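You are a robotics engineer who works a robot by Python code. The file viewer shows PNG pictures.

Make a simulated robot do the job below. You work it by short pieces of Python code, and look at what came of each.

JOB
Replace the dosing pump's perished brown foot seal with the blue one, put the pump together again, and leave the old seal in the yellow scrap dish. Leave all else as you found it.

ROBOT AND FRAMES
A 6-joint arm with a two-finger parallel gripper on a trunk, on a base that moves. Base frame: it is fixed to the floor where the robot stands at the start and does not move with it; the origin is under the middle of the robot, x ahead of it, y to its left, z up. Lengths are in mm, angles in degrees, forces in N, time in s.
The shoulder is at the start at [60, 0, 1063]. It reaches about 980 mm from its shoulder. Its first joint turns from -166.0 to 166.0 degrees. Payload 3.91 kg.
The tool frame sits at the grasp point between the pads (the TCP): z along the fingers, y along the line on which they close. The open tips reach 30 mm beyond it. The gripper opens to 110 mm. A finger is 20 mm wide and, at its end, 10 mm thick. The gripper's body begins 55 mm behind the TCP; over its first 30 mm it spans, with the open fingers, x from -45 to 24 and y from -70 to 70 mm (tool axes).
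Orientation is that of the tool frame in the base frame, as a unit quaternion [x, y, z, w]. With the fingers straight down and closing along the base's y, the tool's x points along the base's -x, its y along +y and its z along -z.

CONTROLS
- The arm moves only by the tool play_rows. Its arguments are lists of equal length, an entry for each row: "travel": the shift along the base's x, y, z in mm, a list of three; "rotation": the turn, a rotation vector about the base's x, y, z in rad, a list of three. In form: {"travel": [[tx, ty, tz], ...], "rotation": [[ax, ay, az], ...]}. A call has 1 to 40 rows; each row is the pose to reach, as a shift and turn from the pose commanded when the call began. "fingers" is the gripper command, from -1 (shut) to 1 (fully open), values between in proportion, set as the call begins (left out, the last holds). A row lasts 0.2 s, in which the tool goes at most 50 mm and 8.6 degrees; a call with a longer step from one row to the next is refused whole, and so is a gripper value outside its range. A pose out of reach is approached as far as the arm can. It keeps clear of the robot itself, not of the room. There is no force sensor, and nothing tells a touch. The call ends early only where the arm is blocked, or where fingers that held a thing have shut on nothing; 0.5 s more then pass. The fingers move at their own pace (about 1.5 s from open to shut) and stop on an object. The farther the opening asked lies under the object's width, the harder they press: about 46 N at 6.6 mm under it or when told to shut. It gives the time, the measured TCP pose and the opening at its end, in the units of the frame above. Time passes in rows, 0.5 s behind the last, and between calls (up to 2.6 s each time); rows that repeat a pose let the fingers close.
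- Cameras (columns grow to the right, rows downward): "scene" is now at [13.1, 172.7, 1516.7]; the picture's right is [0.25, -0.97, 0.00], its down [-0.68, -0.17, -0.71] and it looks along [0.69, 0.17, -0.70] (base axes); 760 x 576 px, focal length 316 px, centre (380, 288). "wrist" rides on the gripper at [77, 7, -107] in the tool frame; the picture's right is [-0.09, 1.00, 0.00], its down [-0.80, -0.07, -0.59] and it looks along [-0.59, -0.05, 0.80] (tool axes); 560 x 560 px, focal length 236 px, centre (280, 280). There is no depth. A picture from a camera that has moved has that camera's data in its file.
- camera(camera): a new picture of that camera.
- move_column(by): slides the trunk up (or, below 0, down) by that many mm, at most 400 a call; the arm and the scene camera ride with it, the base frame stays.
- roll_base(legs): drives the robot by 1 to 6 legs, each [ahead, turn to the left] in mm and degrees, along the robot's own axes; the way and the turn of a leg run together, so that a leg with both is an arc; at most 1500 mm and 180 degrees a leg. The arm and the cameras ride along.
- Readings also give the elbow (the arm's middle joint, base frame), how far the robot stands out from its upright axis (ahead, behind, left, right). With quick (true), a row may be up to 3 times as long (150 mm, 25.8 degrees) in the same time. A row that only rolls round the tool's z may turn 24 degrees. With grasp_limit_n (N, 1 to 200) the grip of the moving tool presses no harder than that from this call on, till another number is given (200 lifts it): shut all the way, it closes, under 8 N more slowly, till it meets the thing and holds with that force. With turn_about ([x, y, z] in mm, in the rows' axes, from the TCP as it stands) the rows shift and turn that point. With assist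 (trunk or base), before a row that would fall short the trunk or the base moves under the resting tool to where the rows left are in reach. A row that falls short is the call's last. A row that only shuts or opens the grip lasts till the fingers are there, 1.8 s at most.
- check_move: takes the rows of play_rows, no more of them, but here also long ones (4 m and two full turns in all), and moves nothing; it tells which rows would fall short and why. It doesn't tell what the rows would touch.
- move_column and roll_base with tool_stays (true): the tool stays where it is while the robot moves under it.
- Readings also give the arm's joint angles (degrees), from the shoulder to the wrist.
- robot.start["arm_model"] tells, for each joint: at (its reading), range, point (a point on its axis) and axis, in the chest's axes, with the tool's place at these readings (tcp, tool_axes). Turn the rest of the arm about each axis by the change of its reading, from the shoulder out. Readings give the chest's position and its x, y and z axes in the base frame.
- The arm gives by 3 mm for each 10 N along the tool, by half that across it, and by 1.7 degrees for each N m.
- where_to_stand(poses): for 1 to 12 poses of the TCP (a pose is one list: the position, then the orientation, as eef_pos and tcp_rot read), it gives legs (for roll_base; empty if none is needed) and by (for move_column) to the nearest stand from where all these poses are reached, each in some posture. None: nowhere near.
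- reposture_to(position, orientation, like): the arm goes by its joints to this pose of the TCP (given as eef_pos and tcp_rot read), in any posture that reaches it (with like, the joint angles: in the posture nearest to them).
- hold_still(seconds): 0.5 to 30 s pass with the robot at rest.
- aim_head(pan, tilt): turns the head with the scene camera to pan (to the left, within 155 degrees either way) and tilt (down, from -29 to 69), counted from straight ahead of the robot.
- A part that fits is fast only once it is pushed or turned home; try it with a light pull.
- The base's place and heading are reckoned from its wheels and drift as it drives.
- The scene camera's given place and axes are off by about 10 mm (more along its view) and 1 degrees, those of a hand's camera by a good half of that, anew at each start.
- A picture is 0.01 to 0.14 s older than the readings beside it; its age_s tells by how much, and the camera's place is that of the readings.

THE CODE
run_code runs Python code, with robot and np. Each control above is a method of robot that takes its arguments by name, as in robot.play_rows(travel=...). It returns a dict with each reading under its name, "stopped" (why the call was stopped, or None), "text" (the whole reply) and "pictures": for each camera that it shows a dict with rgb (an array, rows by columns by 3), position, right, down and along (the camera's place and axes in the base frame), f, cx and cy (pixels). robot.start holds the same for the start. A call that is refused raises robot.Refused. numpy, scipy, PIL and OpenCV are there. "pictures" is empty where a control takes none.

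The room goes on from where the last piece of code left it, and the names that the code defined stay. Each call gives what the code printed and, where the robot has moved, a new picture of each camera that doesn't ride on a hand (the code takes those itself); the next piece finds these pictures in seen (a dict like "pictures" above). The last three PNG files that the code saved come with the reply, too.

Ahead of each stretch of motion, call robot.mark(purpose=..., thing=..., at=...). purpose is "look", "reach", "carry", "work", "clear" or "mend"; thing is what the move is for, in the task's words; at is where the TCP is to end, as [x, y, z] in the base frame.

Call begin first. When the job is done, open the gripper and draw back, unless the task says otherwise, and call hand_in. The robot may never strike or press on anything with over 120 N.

Request:
begin()

```text
The code runs in /workdir/runs/start0.
t: 0.0
eef_pos: [493.9, -68.9, 1048.5]
tcp_rot: [0.0, 1.0, 0.0, 0.0]
width: 110.0
joint angles: [8.9, 12.2, 0.0, 114.9, 0.0, 52.9, -8.9]
elbow: [180.3, -19.3, 1445.1]
trunk travel left (down, up): [-488.0, 122.0]
robot x, y, heading: [-0.6, 0.9, -0.1]
stands out: [544.0, 260.0, 263.0, 263.0]
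chest position: [-0.1, -0.2, 1062.5]
chest axes: [[1.0, 0.0, -0.0001], [0.0, 1.0, 0.0], [0.0001, 0.0, 1.0]]
head pan, tilt: [14.2, 44.7]
at 0 s; pictures: scene
```

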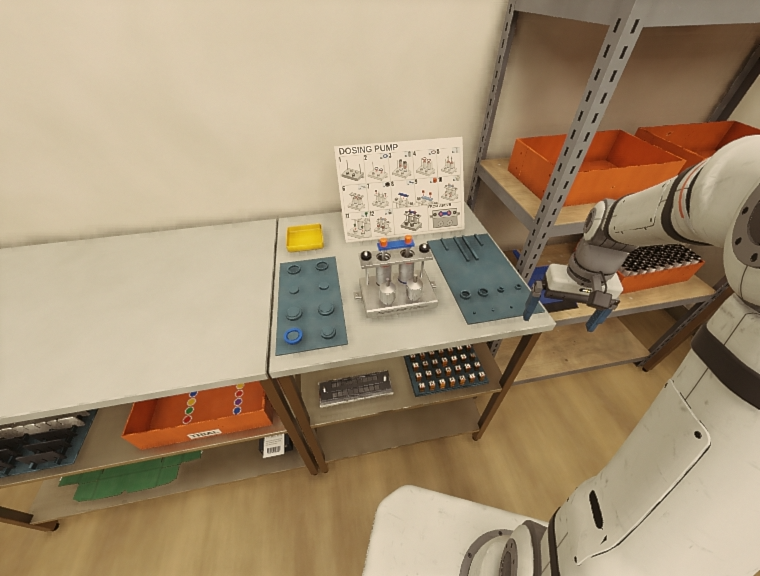

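```python
from PIL import Image
import cv2
print(robot.start.keys())
print(robot.start['arm_model'])
s=robot.camera(camera='scene'); w=robot.camera(camera='wrist')
print(s['text']); print(w['text'])
S=s['pictures']['scene']; W=w['pictures']['wrist']
print({k:v for k,v in S.items() if k!='rgb'});print({k:v for k,v in W.items() if k!='rgb'})
def crop(P,box,sc,name):
    im=Image.fromarray(P['rgb']).crop(box); im=im.resize((int(im.width*sc),int(im.height*sc)),Image.LANCZOS); im.save(name)
crop(S,(320,125,480,250),7,'a.png'); crop(S,(260,210,560,370),4,'b.png'); crop(W,(0,0,560,560),2,'c.png')
```

```text
dict_keys(['stopped', 'text', 't', 'eef_pos', 'tcp_rot', 'width', 'joint angles', 'elbow', 'trunk travel left (down, up)', 'robot x, y, heading', 'stands out', 'chest position', 'chest axes', 'head pan, tilt', 'pictures', 'arm_model'])
{'at': [8.94, 12.16, 0.0, 114.93, 0.0, 52.92, -8.94], 'range': [[-164.0, 164.0], [-84.0, 118.0], [0.0, 0.0], [2.0, 147.0], [-164.0, 164.0], [-115.0, 115.0], [-172.0, 172.0]], 'point': [[59.9, 0.0, -159.8], [59.9, 0.0, 0.2], [84.8, -3.9, 117.5], [179.6, -18.9, 383.2], [295.4, -37.1, 342.0], [493.7, -68.3, 190.3], [493.7, -68.3, 120.3]], 'axis': [[0.0001, 0.0, -1.0], [0.1555, 0.9878, 0.0], [0.0, 0.0, 0.0], [0.1555, 0.9878, 0.0], [0.7881, -0.124, -0.603], [0.1554, 0.9878, 0.0], [0.0, 0.0, -1.0]], 'slides': [False, False, False, False, False, False, False], 'tcp': [493.7, -68.3, -14.7], 'tool_axes': [[-1.0, 0.0, 0.0], [0.0, 1.0, 0.0], [0.0, 0.0, -1.0]]}
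taken
taken
{'position': array([  13.1,  172.7, 1516.7]), 'right': array([ 0.2452, -0.9695,  0.    ]), 'down': array([-0.6815, -0.1723, -0.7112]), 'along': array([ 0.6895,  0.1744, -0.7029]), 'f': 315.7, 'cx': 380.0, 'cy': 288.0, 'age_s': 0.015}
{'position': array([ 414.2,  -62. , 1155.2]), 'right': array([ 0.0879,  0.9961, -0.    ]), 'down': array([ 0.8005, -0.0706,  0.5951]), 'along': array([ 0.5928, -0.0522, -0.8036]), 'f': 235.7, 'cx': 280.0, 'cy': 280.0, 'age_s': 0.035}
at 0 s; pictures: a.png, b.png, c.png
```

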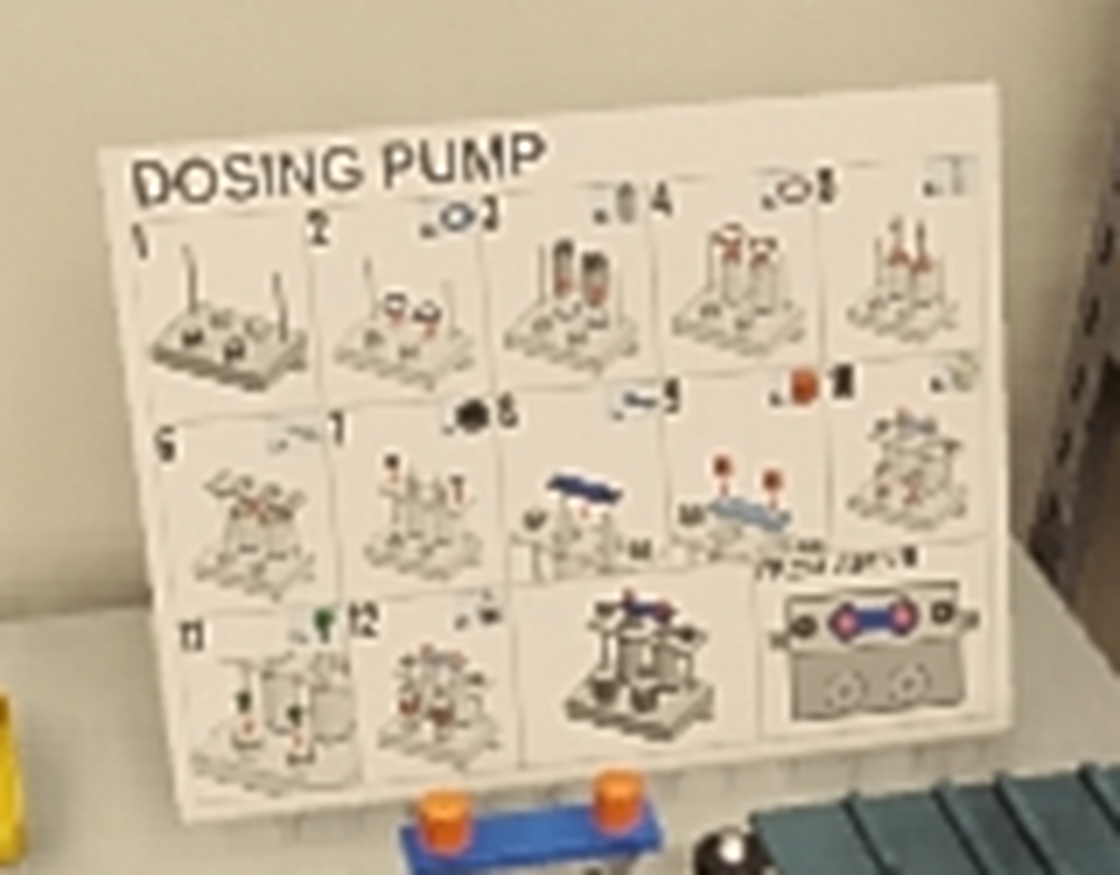

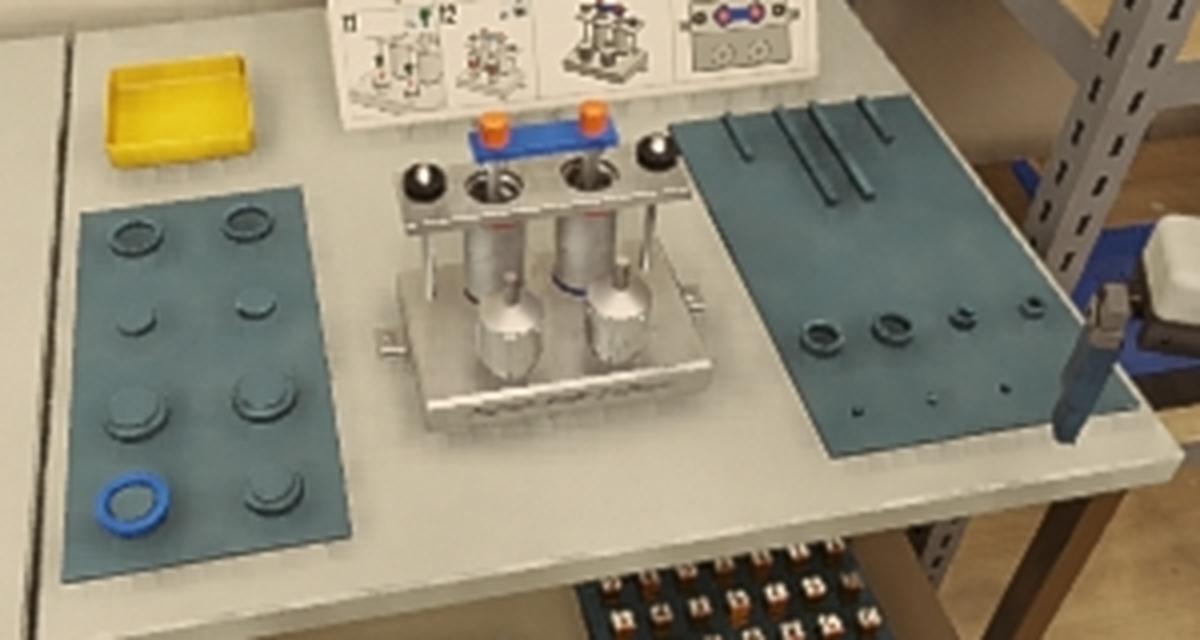

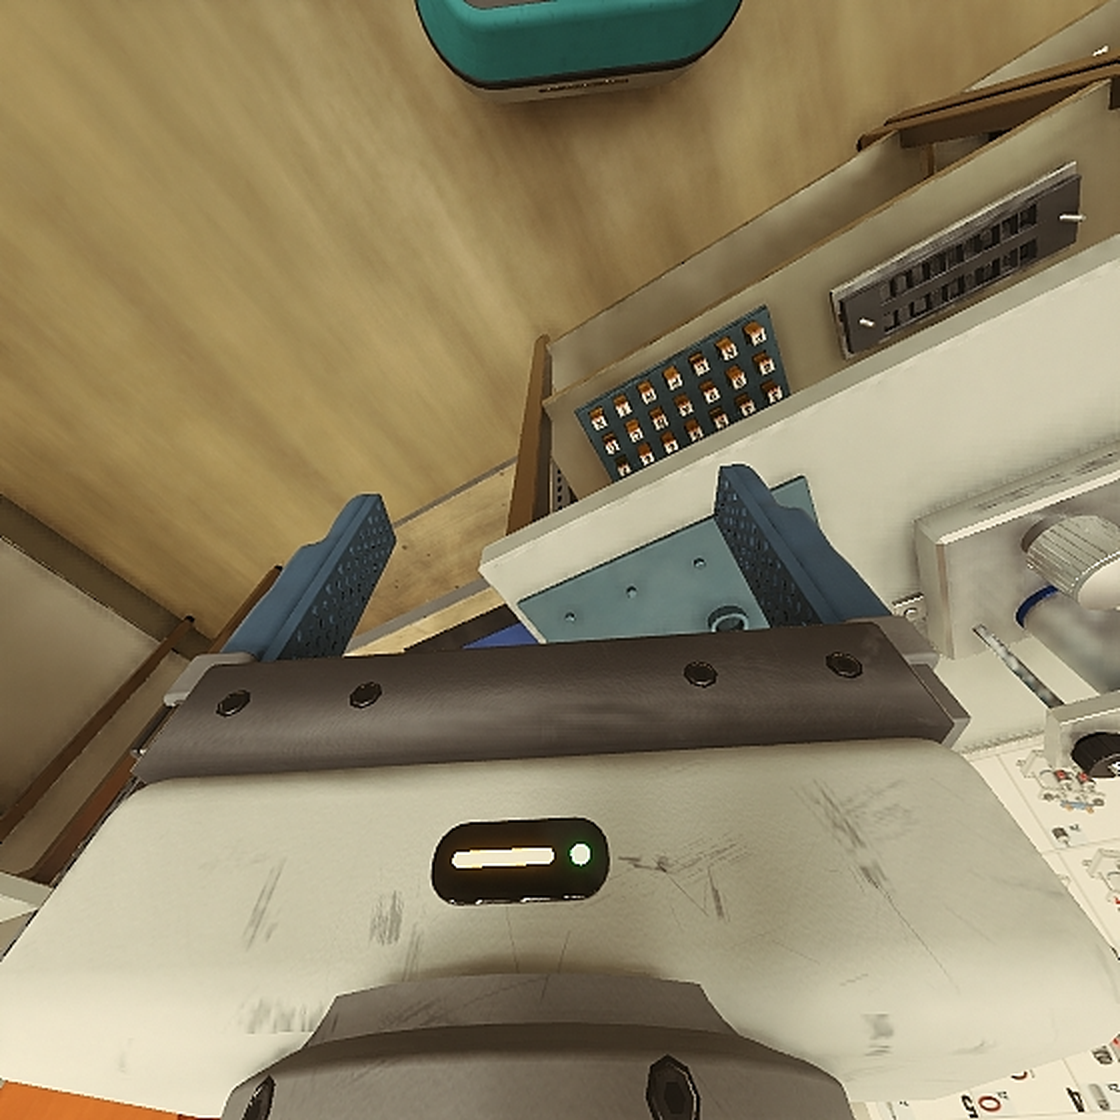

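```python
def ray(P,u,v):
    d=P['along']+P['right']*(u-P['cx'])/P['f']+P['down']*(v-P['cy'])/P['f']
    return np.array(P['position'],float),d/np.linalg.norm(d)
def onz(P,u,v,z):
    o,d=ray(P,u,v); return o+d*(z-o[2])/d[2]
def tri(*obs):
    A=np.zeros((3,3));b=np.zeros(3)
    rs=[ray(*o) for o in obs]
    for o,d in rs:
        M=np.eye(3)-np.outer(d,d);A+=M;b+=M@o
    p=np.linalg.solve(A,b)
    return p,[np.linalg.norm(np.cross(p-o,d)) for o,d in rs]
def proj(P,p):
    q=np.asarray(p,float)-P['position'];z=q@P['along']
    return np.stack([P['cx']+P['f']*(q@P['right'])/z,P['cy']+P['f']*(q@P['down'])/z],-1)
np.set_printoptions(precision=1,suppress=True)
b=lambda x,y:(260+x/4,210+y/4)
for n,sp,wp in [('corner',b(1182,455),(240.5,285)),('matFL',b(833,456),(402.5,238.5)),('matFR',b(1140,405),(259.5,301.5)),('pin',b(857,411),(349.5,281.5)),('pin3',b(1005,388),(285.5,308)),('ring',b(822,335),(364.5,311)),('basecorner',b(711,366),(470,271)),('knob',b(657,150),(551,378))]:
    print(n,tri((S,*sp),(W,*wp)))
```

```text
corner (array([ 619.2, -138.1,  882.5]), [np.float64(0.12148074545934838), np.float64(0.12148074545943702)])
matFL (array([561.1,  79.3, 886. ]), [np.float64(0.5369769555214763), np.float64(0.5369769555214557)])
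matFR (array([ 646.6, -112.8,  892. ]), [np.float64(0.9819584955180711), np.float64(0.9819584955178755)])
pin (array([700.9,  48.9, 784.2]), [np.float64(2.204000009306785), np.float64(2.204000009306669)])
pin3 (array([826. , -85. , 713.3]), [np.float64(3.133173417346632), np.float64(3.1331734173465704)])
ring (array([764.4,  81.1, 800.1]), [np.float64(4.906696738581954), np.float64(4.906696738581847)])
basecorner (array([603.4, 164.4, 905.5]), [np.float64(1.7711549757753453), np.float64(1.7711549757755034)])
knob (array([ 689.8,  223.3, 1006.2]), [np.float64(0.26118404438857534), np.float64(0.26118404438873244)])
at 0 s; pictures: none, as the robot has not moved
```

```python
for n,sp in [('matL FL',b(62,582)),('matL FR',b(351,535)),('matL BL',b(80,213)),('matL BR',b(301,186)),('blue',b(133,503)),('dish',b(180,115)),('matR FL',b(833,456)),('matR BL',b(671,126)),('matR BR',b(908,95)),('pumpFL',b(428,425)),('pumpFR',b(708,385)),('sheetL',b(345,128)),('sheetR',b(818,78)),('edgeL',(272,372)),('edgeR',(555,323))]:
    print(n,onz(S,*sp,885))
def topview(P,z,c,half,sc,ang,name=None):
    a=np.radians(ang);ex=np.array([np.cos(a),np.sin(a),0]);ey=np.array([-np.sin(a),np.cos(a),0])
    hx,hy=half
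    jj,ii=np.meshgrid(np.arange(int(2*hy*sc)),np.arange(int(2*hx*sc)))
    p=np.array([c[0],c[1],z])+(hx-ii/sc)[...,None]*ex+(hy-jj/sc)[...,None]*ey
    uv=proj(P,p).astype(np.float32)
    im=cv2.remap(P['rgb'],uv[...,0]-0.5,uv[...,1]-0.5,cv2.INTER_CUBIC)
    if name: Image.fromarray(im).save(name)
    return im
topview(S,885,(680,230),(300,480),1.4,24,'a.png')
crop(S,(345,225,450,325),10,'b.png')
im=Image.fromarray(W['rgb']).crop((400,200,560,560)).rotate(180); im.resize((480,1080),Image.LANCZOS).save('c.png')
```

```text
matL FL [354.9 511.5 885. ]
matL FR [428. 358. 885.]
matL BL [662.5 655.9 885. ]
matL BR [735.6 501.6 885. ]
blue [417.7 496.  885. ]
dish [800.2 633.3 885. ]
matR FL [561.3  79.  885. ]
matR BL [886.5 228.8 885. ]
matR BR [981.   37.2 885. ]
pumpFL [522.7 336.6 885. ]
pumpFR [602.7 163.7 885. ]
sheetL [817.  492.3 885. ]
sheetR [988.  113.9 885. ]
edgeL [313.5 498.6 885. ]
edgeR [ 619.  -136.1  885. ]
at 0 s; pictures: a.png, b.png, c.png
```

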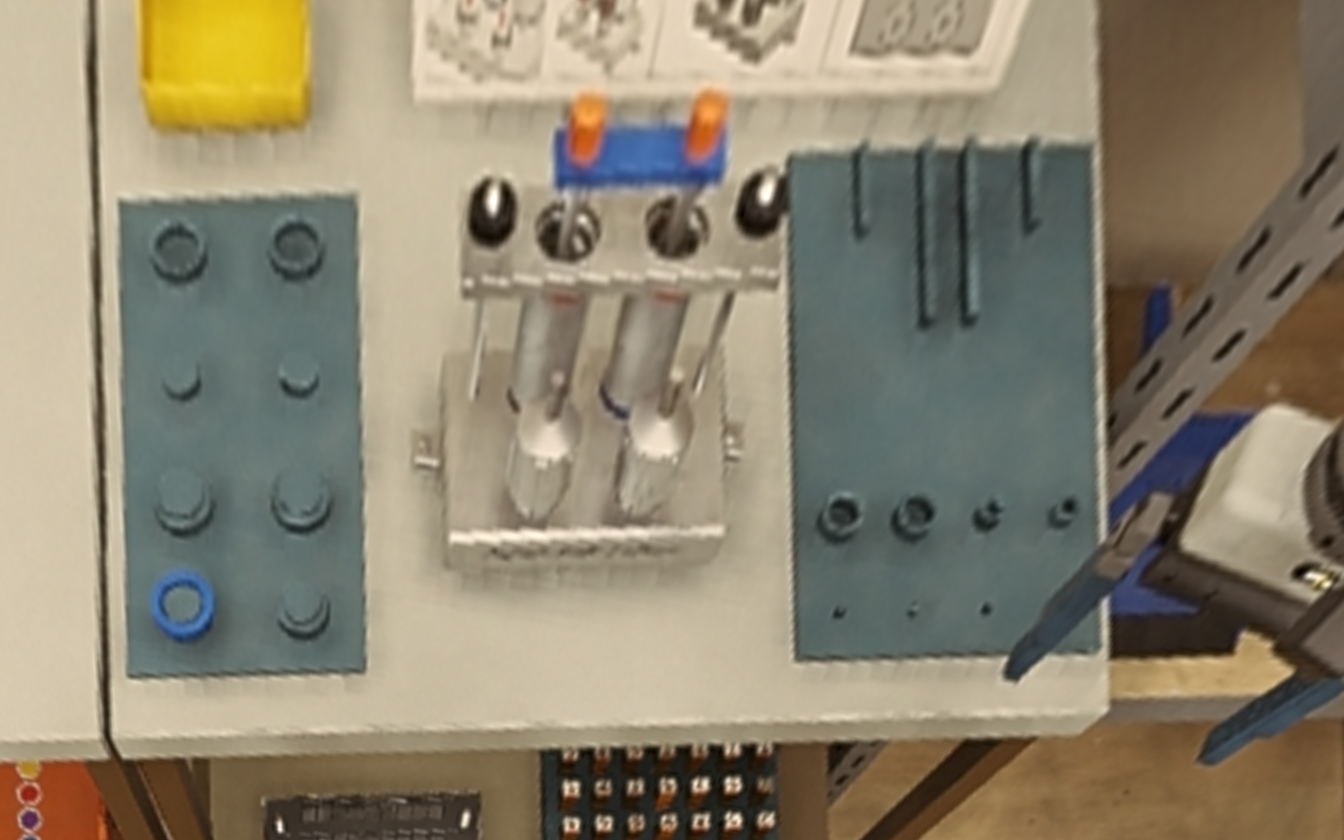

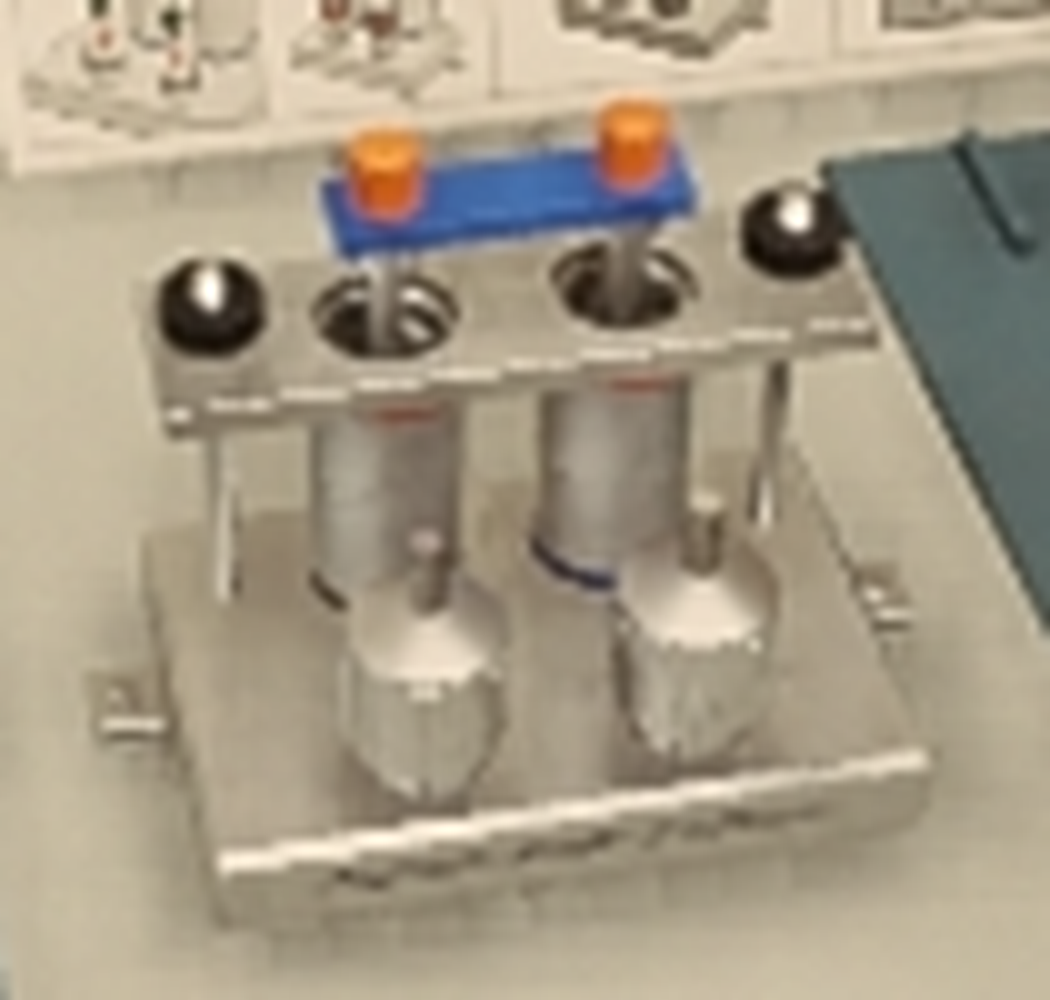

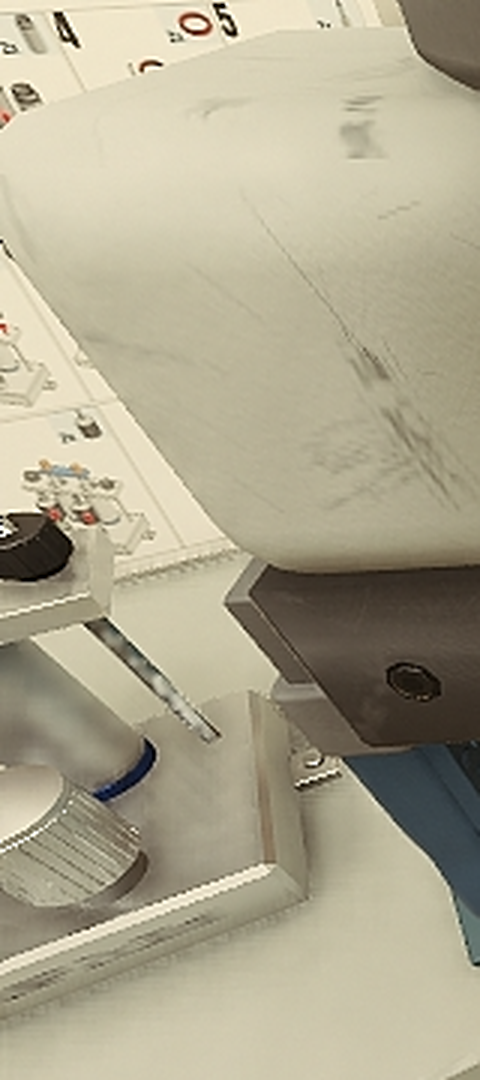

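```python
from scipy.spatial.transform import Rotation as Rot, Slerp
A=np.radians(25.3); N=np.array([np.cos(A),np.sin(A),0]); T=np.array([-np.sin(A),np.cos(A),0]); Z=np.array([0,0,1.])
def ntz(p): p=np.asarray(p); return np.stack([p@N,p@T,p[...,2]],-1)
def xyz(n,t,z): return n*N+t*T+z*Z
def onn(P,u,v,n):
    o,d=ray(P,u,v); return o+d*(n-o@N)/(d@N)
c=lambda x,y:(345+x/10,225+y/10)
for n,sp in [('capL top',c(385,150)),('capR top',c(633,120)),('yoke',c(510,195)),('nutL',c(210,295)),('rodtopL',c(210,270)),('holeL',c(385,315)),('rodbaseL',c(228,598)),('rodbaseR',c(762,525))]:
    print(n,ntz(onn(S,*sp,719)))
for n,sp in [('blue',b(133,503)),('dish',b(180,115)),('sheetL',b(345,128)),('sheetR',b(818,78)),('edgeL',(272,372)),('edgeR',(555,323))]:
    print(n,ntz(onz(S,*sp,885)))
for nn in (950,1000,1050): print(ntz(onn(S,334,146,nn)),ntz(onn(S,462,137,nn)))
def ont(P,u,v,t):
    o,d=ray(P,u,v); return o+d*(t-o@T)/(d@T)
for tt in (-400,-430,-460): print('post',ntz(ont(S,522,270,tt)),ntz(ont(S,590,80,tt)))
def Rdown(yaw,pitch=0):
    # yaw: heading of the camera-forward direction relative to table normal; pitch>0: fingers lean forward
    return Rot.from_euler('z',np.degrees(A)+yaw,degrees=True)*Rot.from_euler('y',-pitch,degrees=True)*Rot.from_quat([0,1,0,0])
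ps=[list(xyz(*p))+list(Rdown(0,pt).as_quat()) for p,pt in [((720,60,1150),0),((720,-100,1000),0),((590,270,915),0),((590,-300,915),0),((870,-280,920),0),((850,200,1000),0),((985,230,940),15)]]
print(robot.where_to_stand(poses=[[float(x) for x in p] for p in ps])['text'])
```

```text
capL top [ 719.    17.3 1046.2]
capR top [ 719.   -46.8 1046.5]
yoke [ 719.   -15.6 1027.5]
nutL [ 719.    62.9 1007. ]
rodtopL [ 719.    62.7 1015.1]
holeL [719.   16.8 993.2]
rodbaseL [719.   61.2 898.1]
rodbaseR [719.  -94.9 898.3]
blue [589.5 269.9 885. ]
dish [994.1 230.6 885. ]
sheetL [949.   95.9 885. ]
sheetR [ 941.9 -319.3  885. ]
edgeL [496.5 316.8 885. ]
edgeR [ 501.5 -387.6  885. ]
[ 950.   104.7 1197.2] [ 950.  -253.2 1196. ]
[1000.   102.1 1178.7] [1000.  -276.5 1177.5]
[1050.    99.4 1160.3] [1050.  -299.9 1158.9]
post [ 696.8 -400.   894.5] [ 727.1 -400.  1369.9]
post [ 730.1 -430.   860.6] [ 762.1 -430.  1361.9]
post [ 763.4 -460.   826.7] [ 797.  -460.  1353.9]
legs: [[0.0, 45.0], [212.1, 0.0], [0.0, -30.0]]
by: 0.0
at 0 s; pictures: scene
```

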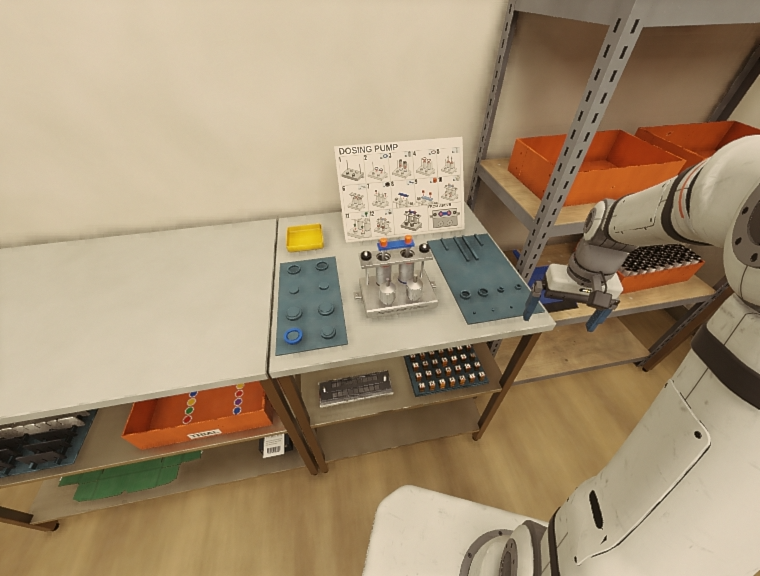

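```python
import pickle
st={'p':np.array(robot.start['eef_pos'],float),'R':Rot.from_quat(robot.start['tcp_rot']),'last':robot.start}
PICS={}
def rep(r):
    st['last']=r
    R=Rot.from_quat(r['tcp_rot'])
    print('t',r['t'],'ntz',ntz(np.array(r['eef_pos'])),'cmd',ntz(st['p']),'rot err',np.degrees((R*st['R'].inv()).as_rotvec()),'w',r['width'],'stop',r['stopped'],'J',r['joint angles'])
def rows(wps,v=40,w=7.5,ease=True):
    # wps: list of (pos, Rot); one flowing path, eased at both ends
    P=[st['p']]+[np.asarray(p,float) for p,_ in wps]; Rs=[st['R']]+[R for _,R in wps]
    vs=v if isinstance(v,(list,tuple)) else [v]*len(wps)
    d=[max(np.linalg.norm(P[i+1]-P[i])/vs[i],np.degrees((Rs[i+1]*Rs[i].inv()).magnitude())/w,1e-3) for i in range(len(wps))]
    out=[]
    for i in range(len(wps)):
        k=int(np.ceil(d[i]-1e-6)); k=max(k,1)
        fr=list(np.arange(1,k+1)/k)
        L=np.linalg.norm(P[i+1]-P[i])/k
        if ease and L>15 and i==len(wps)-1: fr=fr[:-1]+[1-0.3/k,1]
        if ease and L>15 and i==0: fr=[0.35/k]+fr
        rv=(Rs[i+1]*Rs[i].inv()).as_rotvec()
        for f in fr: out.append((P[i]+(P[i+1]-P[i])*f,Rot.from_rotvec(rv*f)*Rs[i]))
    return out
def play(out,op=None,check=False,**kw):
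    tr=[[float(x) for x in p-st['p']] for p,_ in out]; ro=[[float(x) for x in (R*st['R'].inv()).as_rotvec()] for _,R in out]
    if check: return robot.check_move(travel=tr,rotation=ro)['text']
    if op is not None: kw['fingers']=float(np.clip(op/55-1,-1,1))
    r=robot.play_rows(travel=tr,rotation=ro,**kw)
    st['p'],st['R']=out[-1]
    rep(r)
    if r['stopped']: print(r['text'])
    return r
def go(wps,op=None,v=40,w=7.5,check=False,**kw): return play(rows(wps,v,w),op,check,**kw)
def grip(op,**kw): return play([(st['p'],st['R'])],op,**kw)
def snap(name,cam='wrist'):
    r=robot.camera(camera=cam); P=r['pictures'][cam]; P['cmd']=(st['p'].copy(),st['R']); P['eef']=st['last']['eef_pos'];P['rot']=st['last']['tcp_rot']; PICS[name]=P; return P
def show(P,name,box=None,sc=2,flip=True):
    im=Image.fromarray(P['rgb'])
    if flip: im=im.rotate(180)
    if box: im=im.crop(box)
    im.resize((int(im.width*sc),int(im.height*sc)),Image.LANCZOS).save(name)
R1=Rot.from_euler('y',-48,degrees=True)*Rot.from_quat([0,1,0,0])
print(go([([650,-80,1150],R1)],check=True))
robot.mark(purpose='look',thing='instruction sheet of the dosing pump',at=[float(x) for x in xyz(820,-80,1150)])
go([([650,-80,1150],R1)])
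r=robot.roll_base(legs=[[0,25.3],[170,0]]); print(r['text'])
st['p']=np.array(r['eef_pos'],float); st['R']=Rot.from_quat(r['tcp_rot']); rep(r)
P=snap('sheet'); show(P,'a.png')
```

```text
every row is in reach
t 2.3 ntz [ 552.2 -349.  1150.4] cmd [ 553.5 -350.1 1150. ] rot err [-0.1  0.2 -0.2] w 110.0 stop None J [10.3, 10.4, 0.0, 111.4, 35.1, 13.2, -41.4]
t: 5.8
eef_pos: [770.4, 285.8, 1149.8]
tcp_rot: [-0.208, 0.89, 0.092, 0.396]
width: 110.0
joint angles: [10.3, 10.4, 0.0, 111.3, 35.1, 13.3, -41.4]
elbow: [313.3, 128.0, 1451.4]
trunk travel left (down, up): [-488.0, 122.0]
robot x, y, heading: [152.1, 69.2, 26.1]
stands out: [678.0, 260.0, 263.0, 263.0]
chest position: [153.1, 70.0, 1061.7]
chest axes: [[0.8978, 0.4404, 0.0002], [-0.4404, 0.8978, 0.0], [-0.0002, -0.0001, 1.0]]
head pan, tilt: [14.2, 44.7]
t 5.8 ntz [ 818.6  -70.8 1149.8] cmd [ 818.6  -70.8 1149.8] rot err [0. 0. 0.] w 110.0 stop None J [10.3, 10.4, 0.0, 111.3, 35.1, 13.3, -41.4]
at 6 s; pictures: scene, a.png
```

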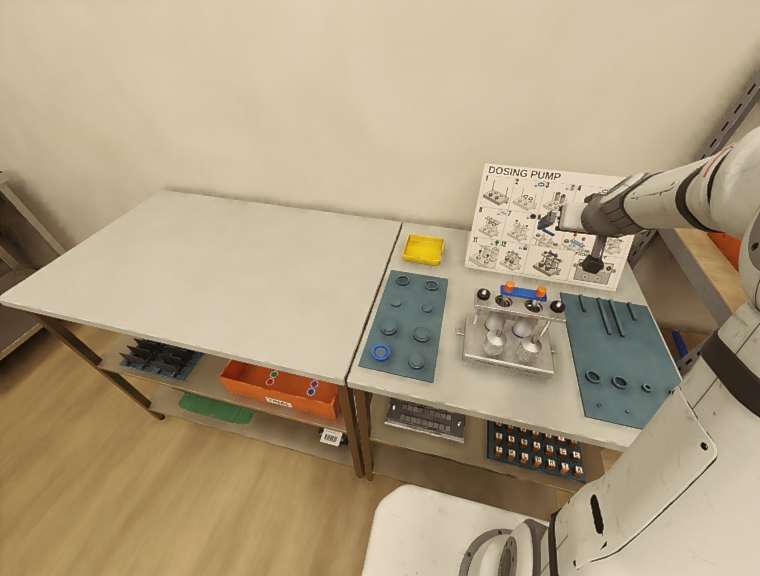

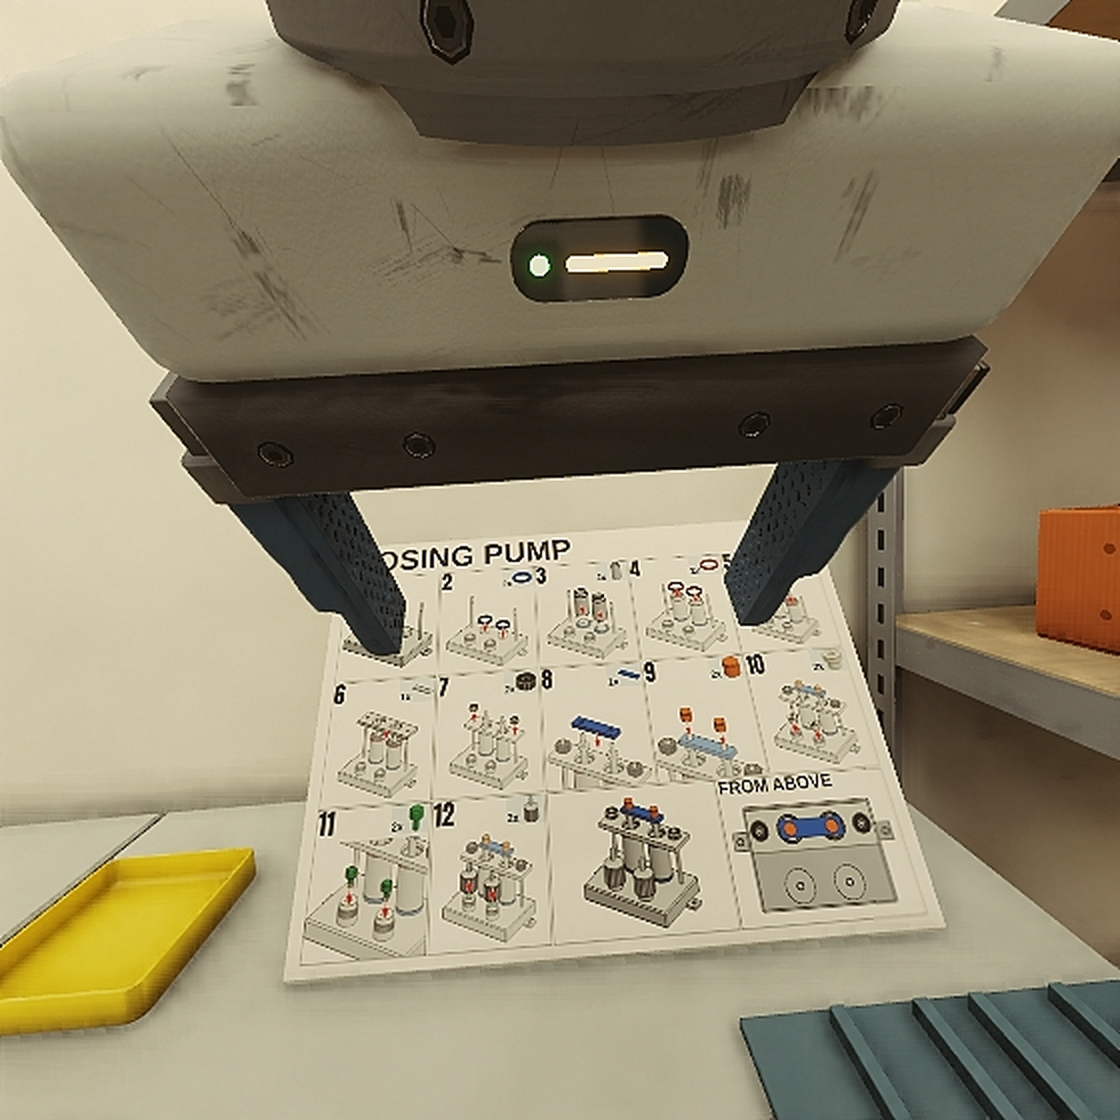

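```python
show(P,'a.png',(160,270,430,410),5.5); show(P,'b.png',(150,380,470,490),4.7)
S1=snap('S1','scene'); crop(S1,(450,270,580,385),9,'c.png')
```

```text
at 6 s; pictures: a.png, b.png, c.png
```

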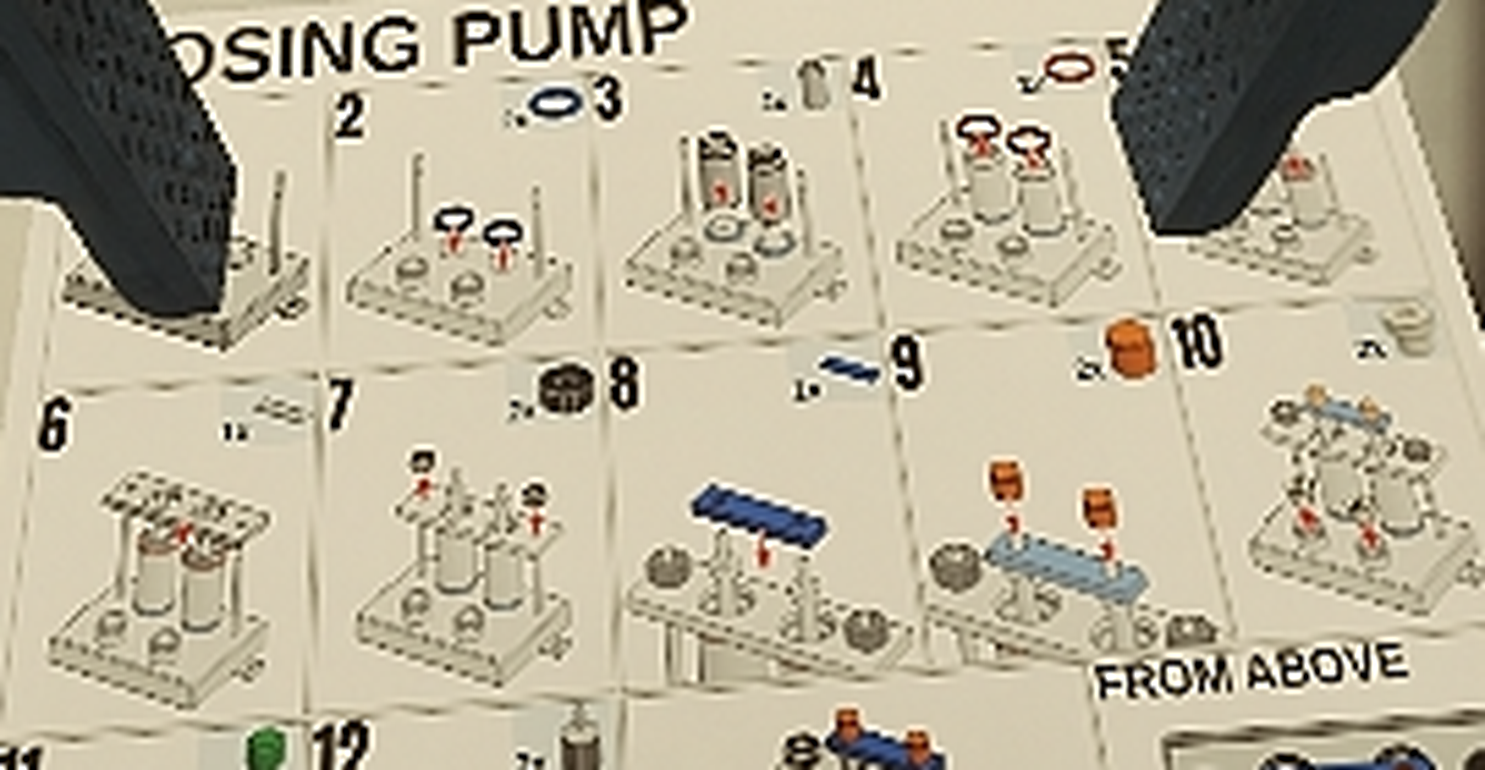

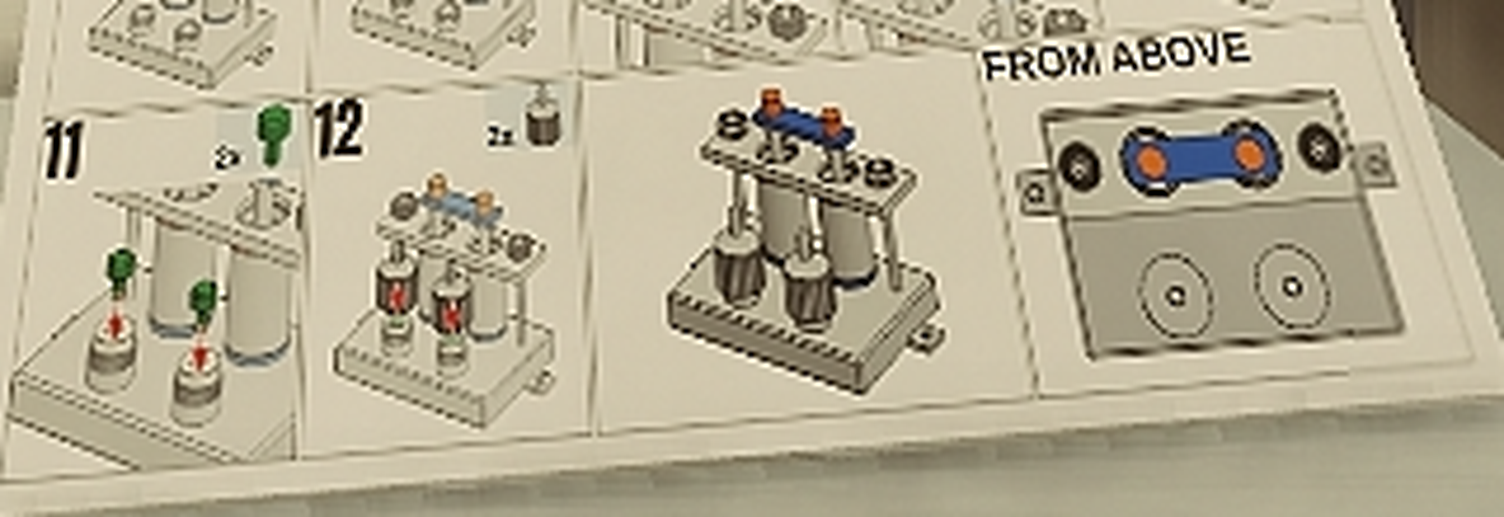

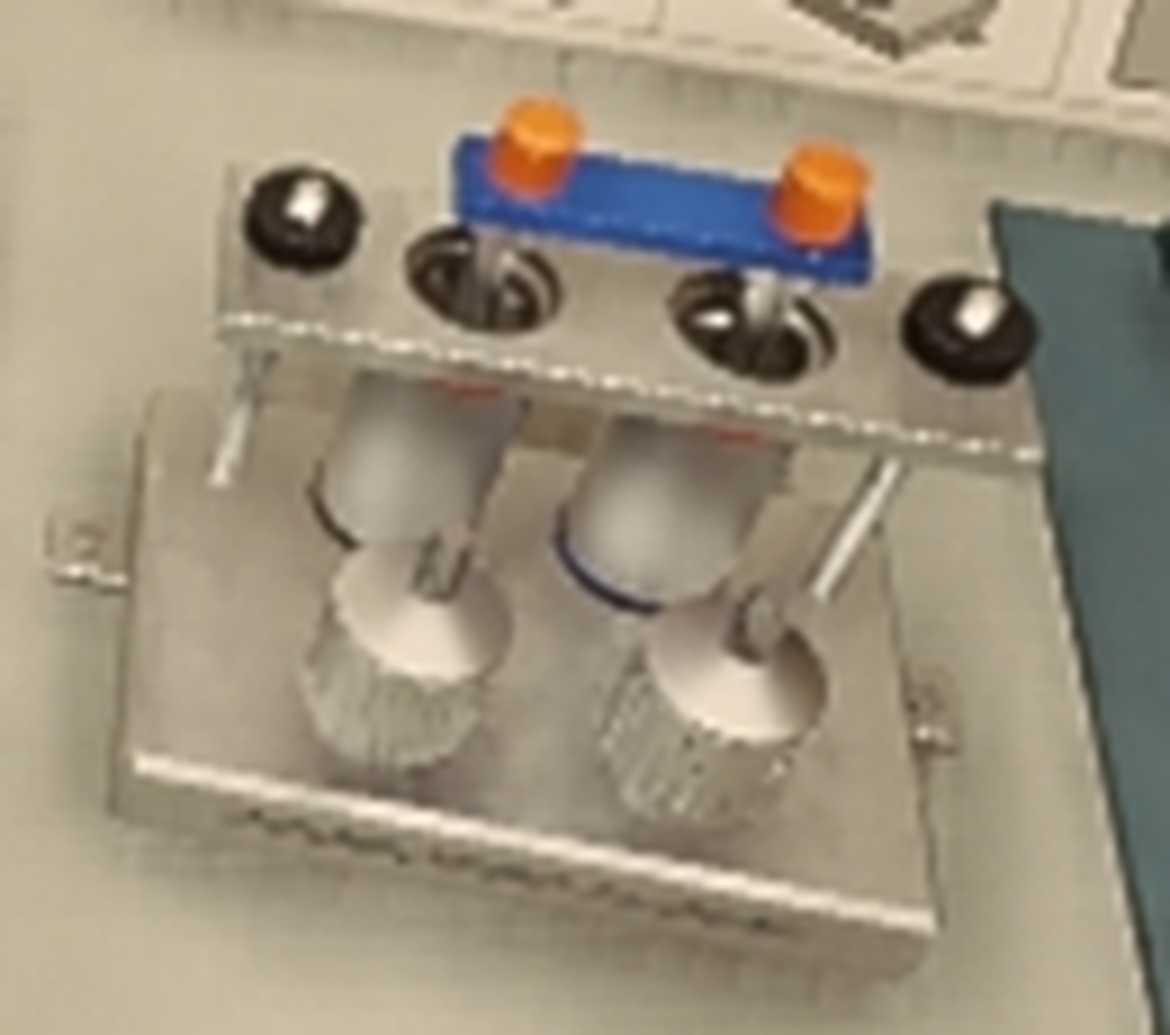

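```python
c1=lambda x,y:(450+x/9,270+y/9)
for n,a_,b_ in [('capL',c(385,150),c1(541,124)),('capR',c(633,120),c1(826,172)),('rodL',c(228,598),c1(220,483))]:
    p,e=tri((S,*a_),(S1,*b_)); print(n,ntz(p),e, ntz(onz(S1,*b_,1046 if n[0]=='c' else 900)))
PICS['W0']=W; W['eef']=robot.start['eef_pos']; W['rot']=robot.start['tcp_rot']
def mark(pu,th,p): robot.mark(purpose=pu,thing=th,at=[float(x) for x in p])
mark('reach','right orange cap',xyz(722,-47,1125))
go([(xyz(722,-47,1125),Rdown(0))])
P=snap('h1'); show(P,'a.png')
```

```text
capL [791.7   6.  990. ] [np.float64(4.530562809078169), np.float64(4.530562809078262)] [ 724.3   27.7 1046. ]
capR [796.8 -67.5 986.3] [np.float64(4.286781405105589), np.float64(4.286781405105649)] [ 724.7  -36.5 1046. ]
rodL [765.9  59.5 850.6] [np.float64(5.171252970192121), np.float64(5.171252970192005)] [720.8  72.6 900. ]
t 7.6 ntz [ 722.   -49.1 1125.8] cmd [ 722.  -47. 1125.] rot err [-0.   0.1 -0. ] w 110.0 stop None J [6.3, 15.0, 0.0, 97.8, 0.0, 67.3, -5.5]
at 8 s; pictures: scene, a.png
```

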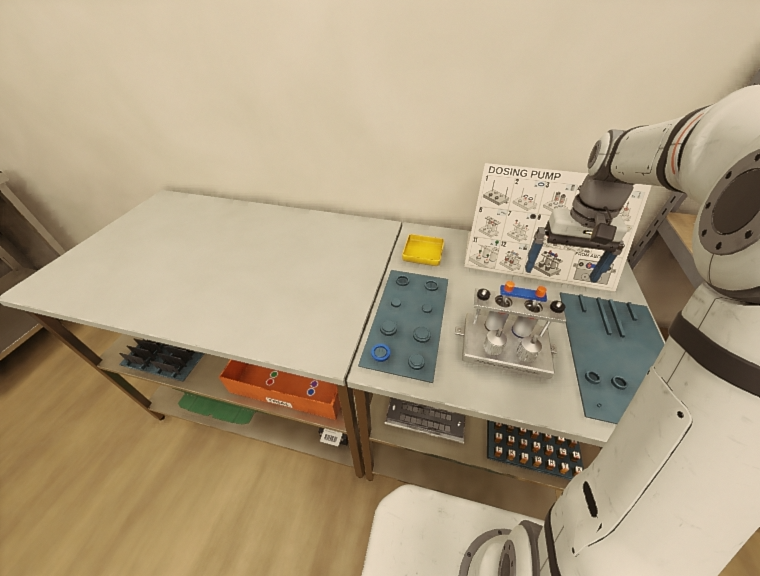

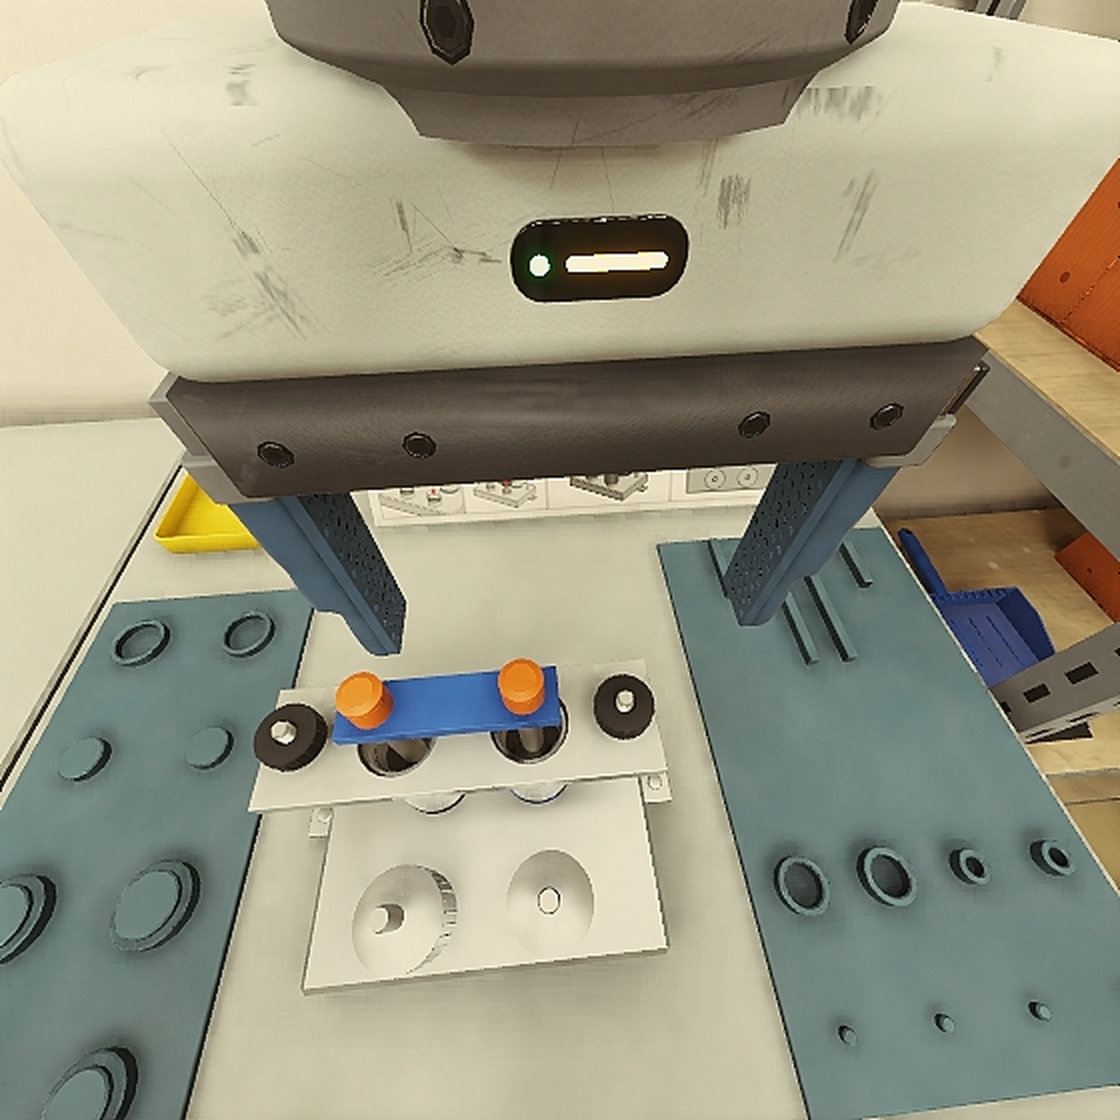

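```python
np.set_printoptions(precision=2,suppress=True)
for k in ['W0','sheet','h1']:
    Q=PICS[k]; R=Rot.from_quat(Q['rot']); M=np.stack([Q['right'],Q['down'],Q['along']],1)
    print(k,R.inv().apply(Q['position']-np.array(Q['eef'])),(R.inv()*Rot.from_matrix(M)).as_euler('xyz',degrees=True),Q['rot'])
for i in range(3):
    r=robot.camera(camera='wrist'); print(r.keys(), r['pictures']['wrist']['position'], np.abs(r['pictures']['wrist']['rgb'].astype(int)-P['rgb']).mean())
def zoom(P,box,sc,name=None,flip=True,pts=None,grid=10,gam=1.0,lines=None):
    # box in (flipped) pixel coordinates, with ticks
    im=P['rgb'][::-1,::-1] if flip else P['rgb']
    im=(255*(im/255.)**gam).astype(np.uint8)
    im=np.array(Image.fromarray(im).crop(box).resize((int((box[2]-box[0])*sc),int((box[3]-box[1])*sc)),Image.BICUBIC))
    for x in range(-(-box[0]//grid)*grid,box[2],grid):
        X=int((x-box[0])*sc); cv2.line(im,(X,0),(X,8),(255,0,0),1); cv2.putText(im,str(x),(X-12,20),0,0.4,(255,0,0),1)
    for y in range(-(-box[1]//grid)*grid,box[3],grid):
        Y=int((y-box[1])*sc); cv2.line(im,(0,Y),(8,Y),(255,0,0),1); cv2.putText(im,str(y),(10,Y+4),0,0.4,(255,0,0),1)
    if pts is not None:
        for u,v in np.reshape(pts,(-1,2)):
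            if abs(u)<3000 and abs(v)<3000: cv2.circle(im,(int((u-box[0])*sc),int((v-box[1])*sc)),1,(255,0,255),-1)
    if name: Image.fromarray(im).save(name)
    return im
zoom(P,(90,210,230,340),8,'a.png',gam=0.7); zoom(P,(340,190,480,320),8,'b.png',gam=0.7); zoom(P,(115,315,345,430),6,'c.png')
```

```text
W0 [  79.7    6.9 -106.7] [-36.52   0.    95.04] [0.0, 1.0, 0.0, 0.0]
sheet [  79.36    7.03 -107.88] [-36.37  -0.12  95.08] [-0.208, 0.89, 0.092, 0.396]
h1 [  78.98    7.96 -106.24] [-36.49  -0.08  95.08] [-0.219, 0.976, 0.0, -0.001]
dict_keys(['stopped', 'text', 'taken', 'pictures']) [ 599.1  237.7 1232.2] 16.962687074829933
dict_keys(['stopped', 'text', 'taken', 'pictures']) [ 599.1  237.7 1232.2] 8.322514880952381
dict_keys(['stopped', 'text', 'taken', 'pictures']) [ 599.1  237.7 1232.2] 4.44796237244898
at 8 s; pictures: a.png, b.png, c.png
```

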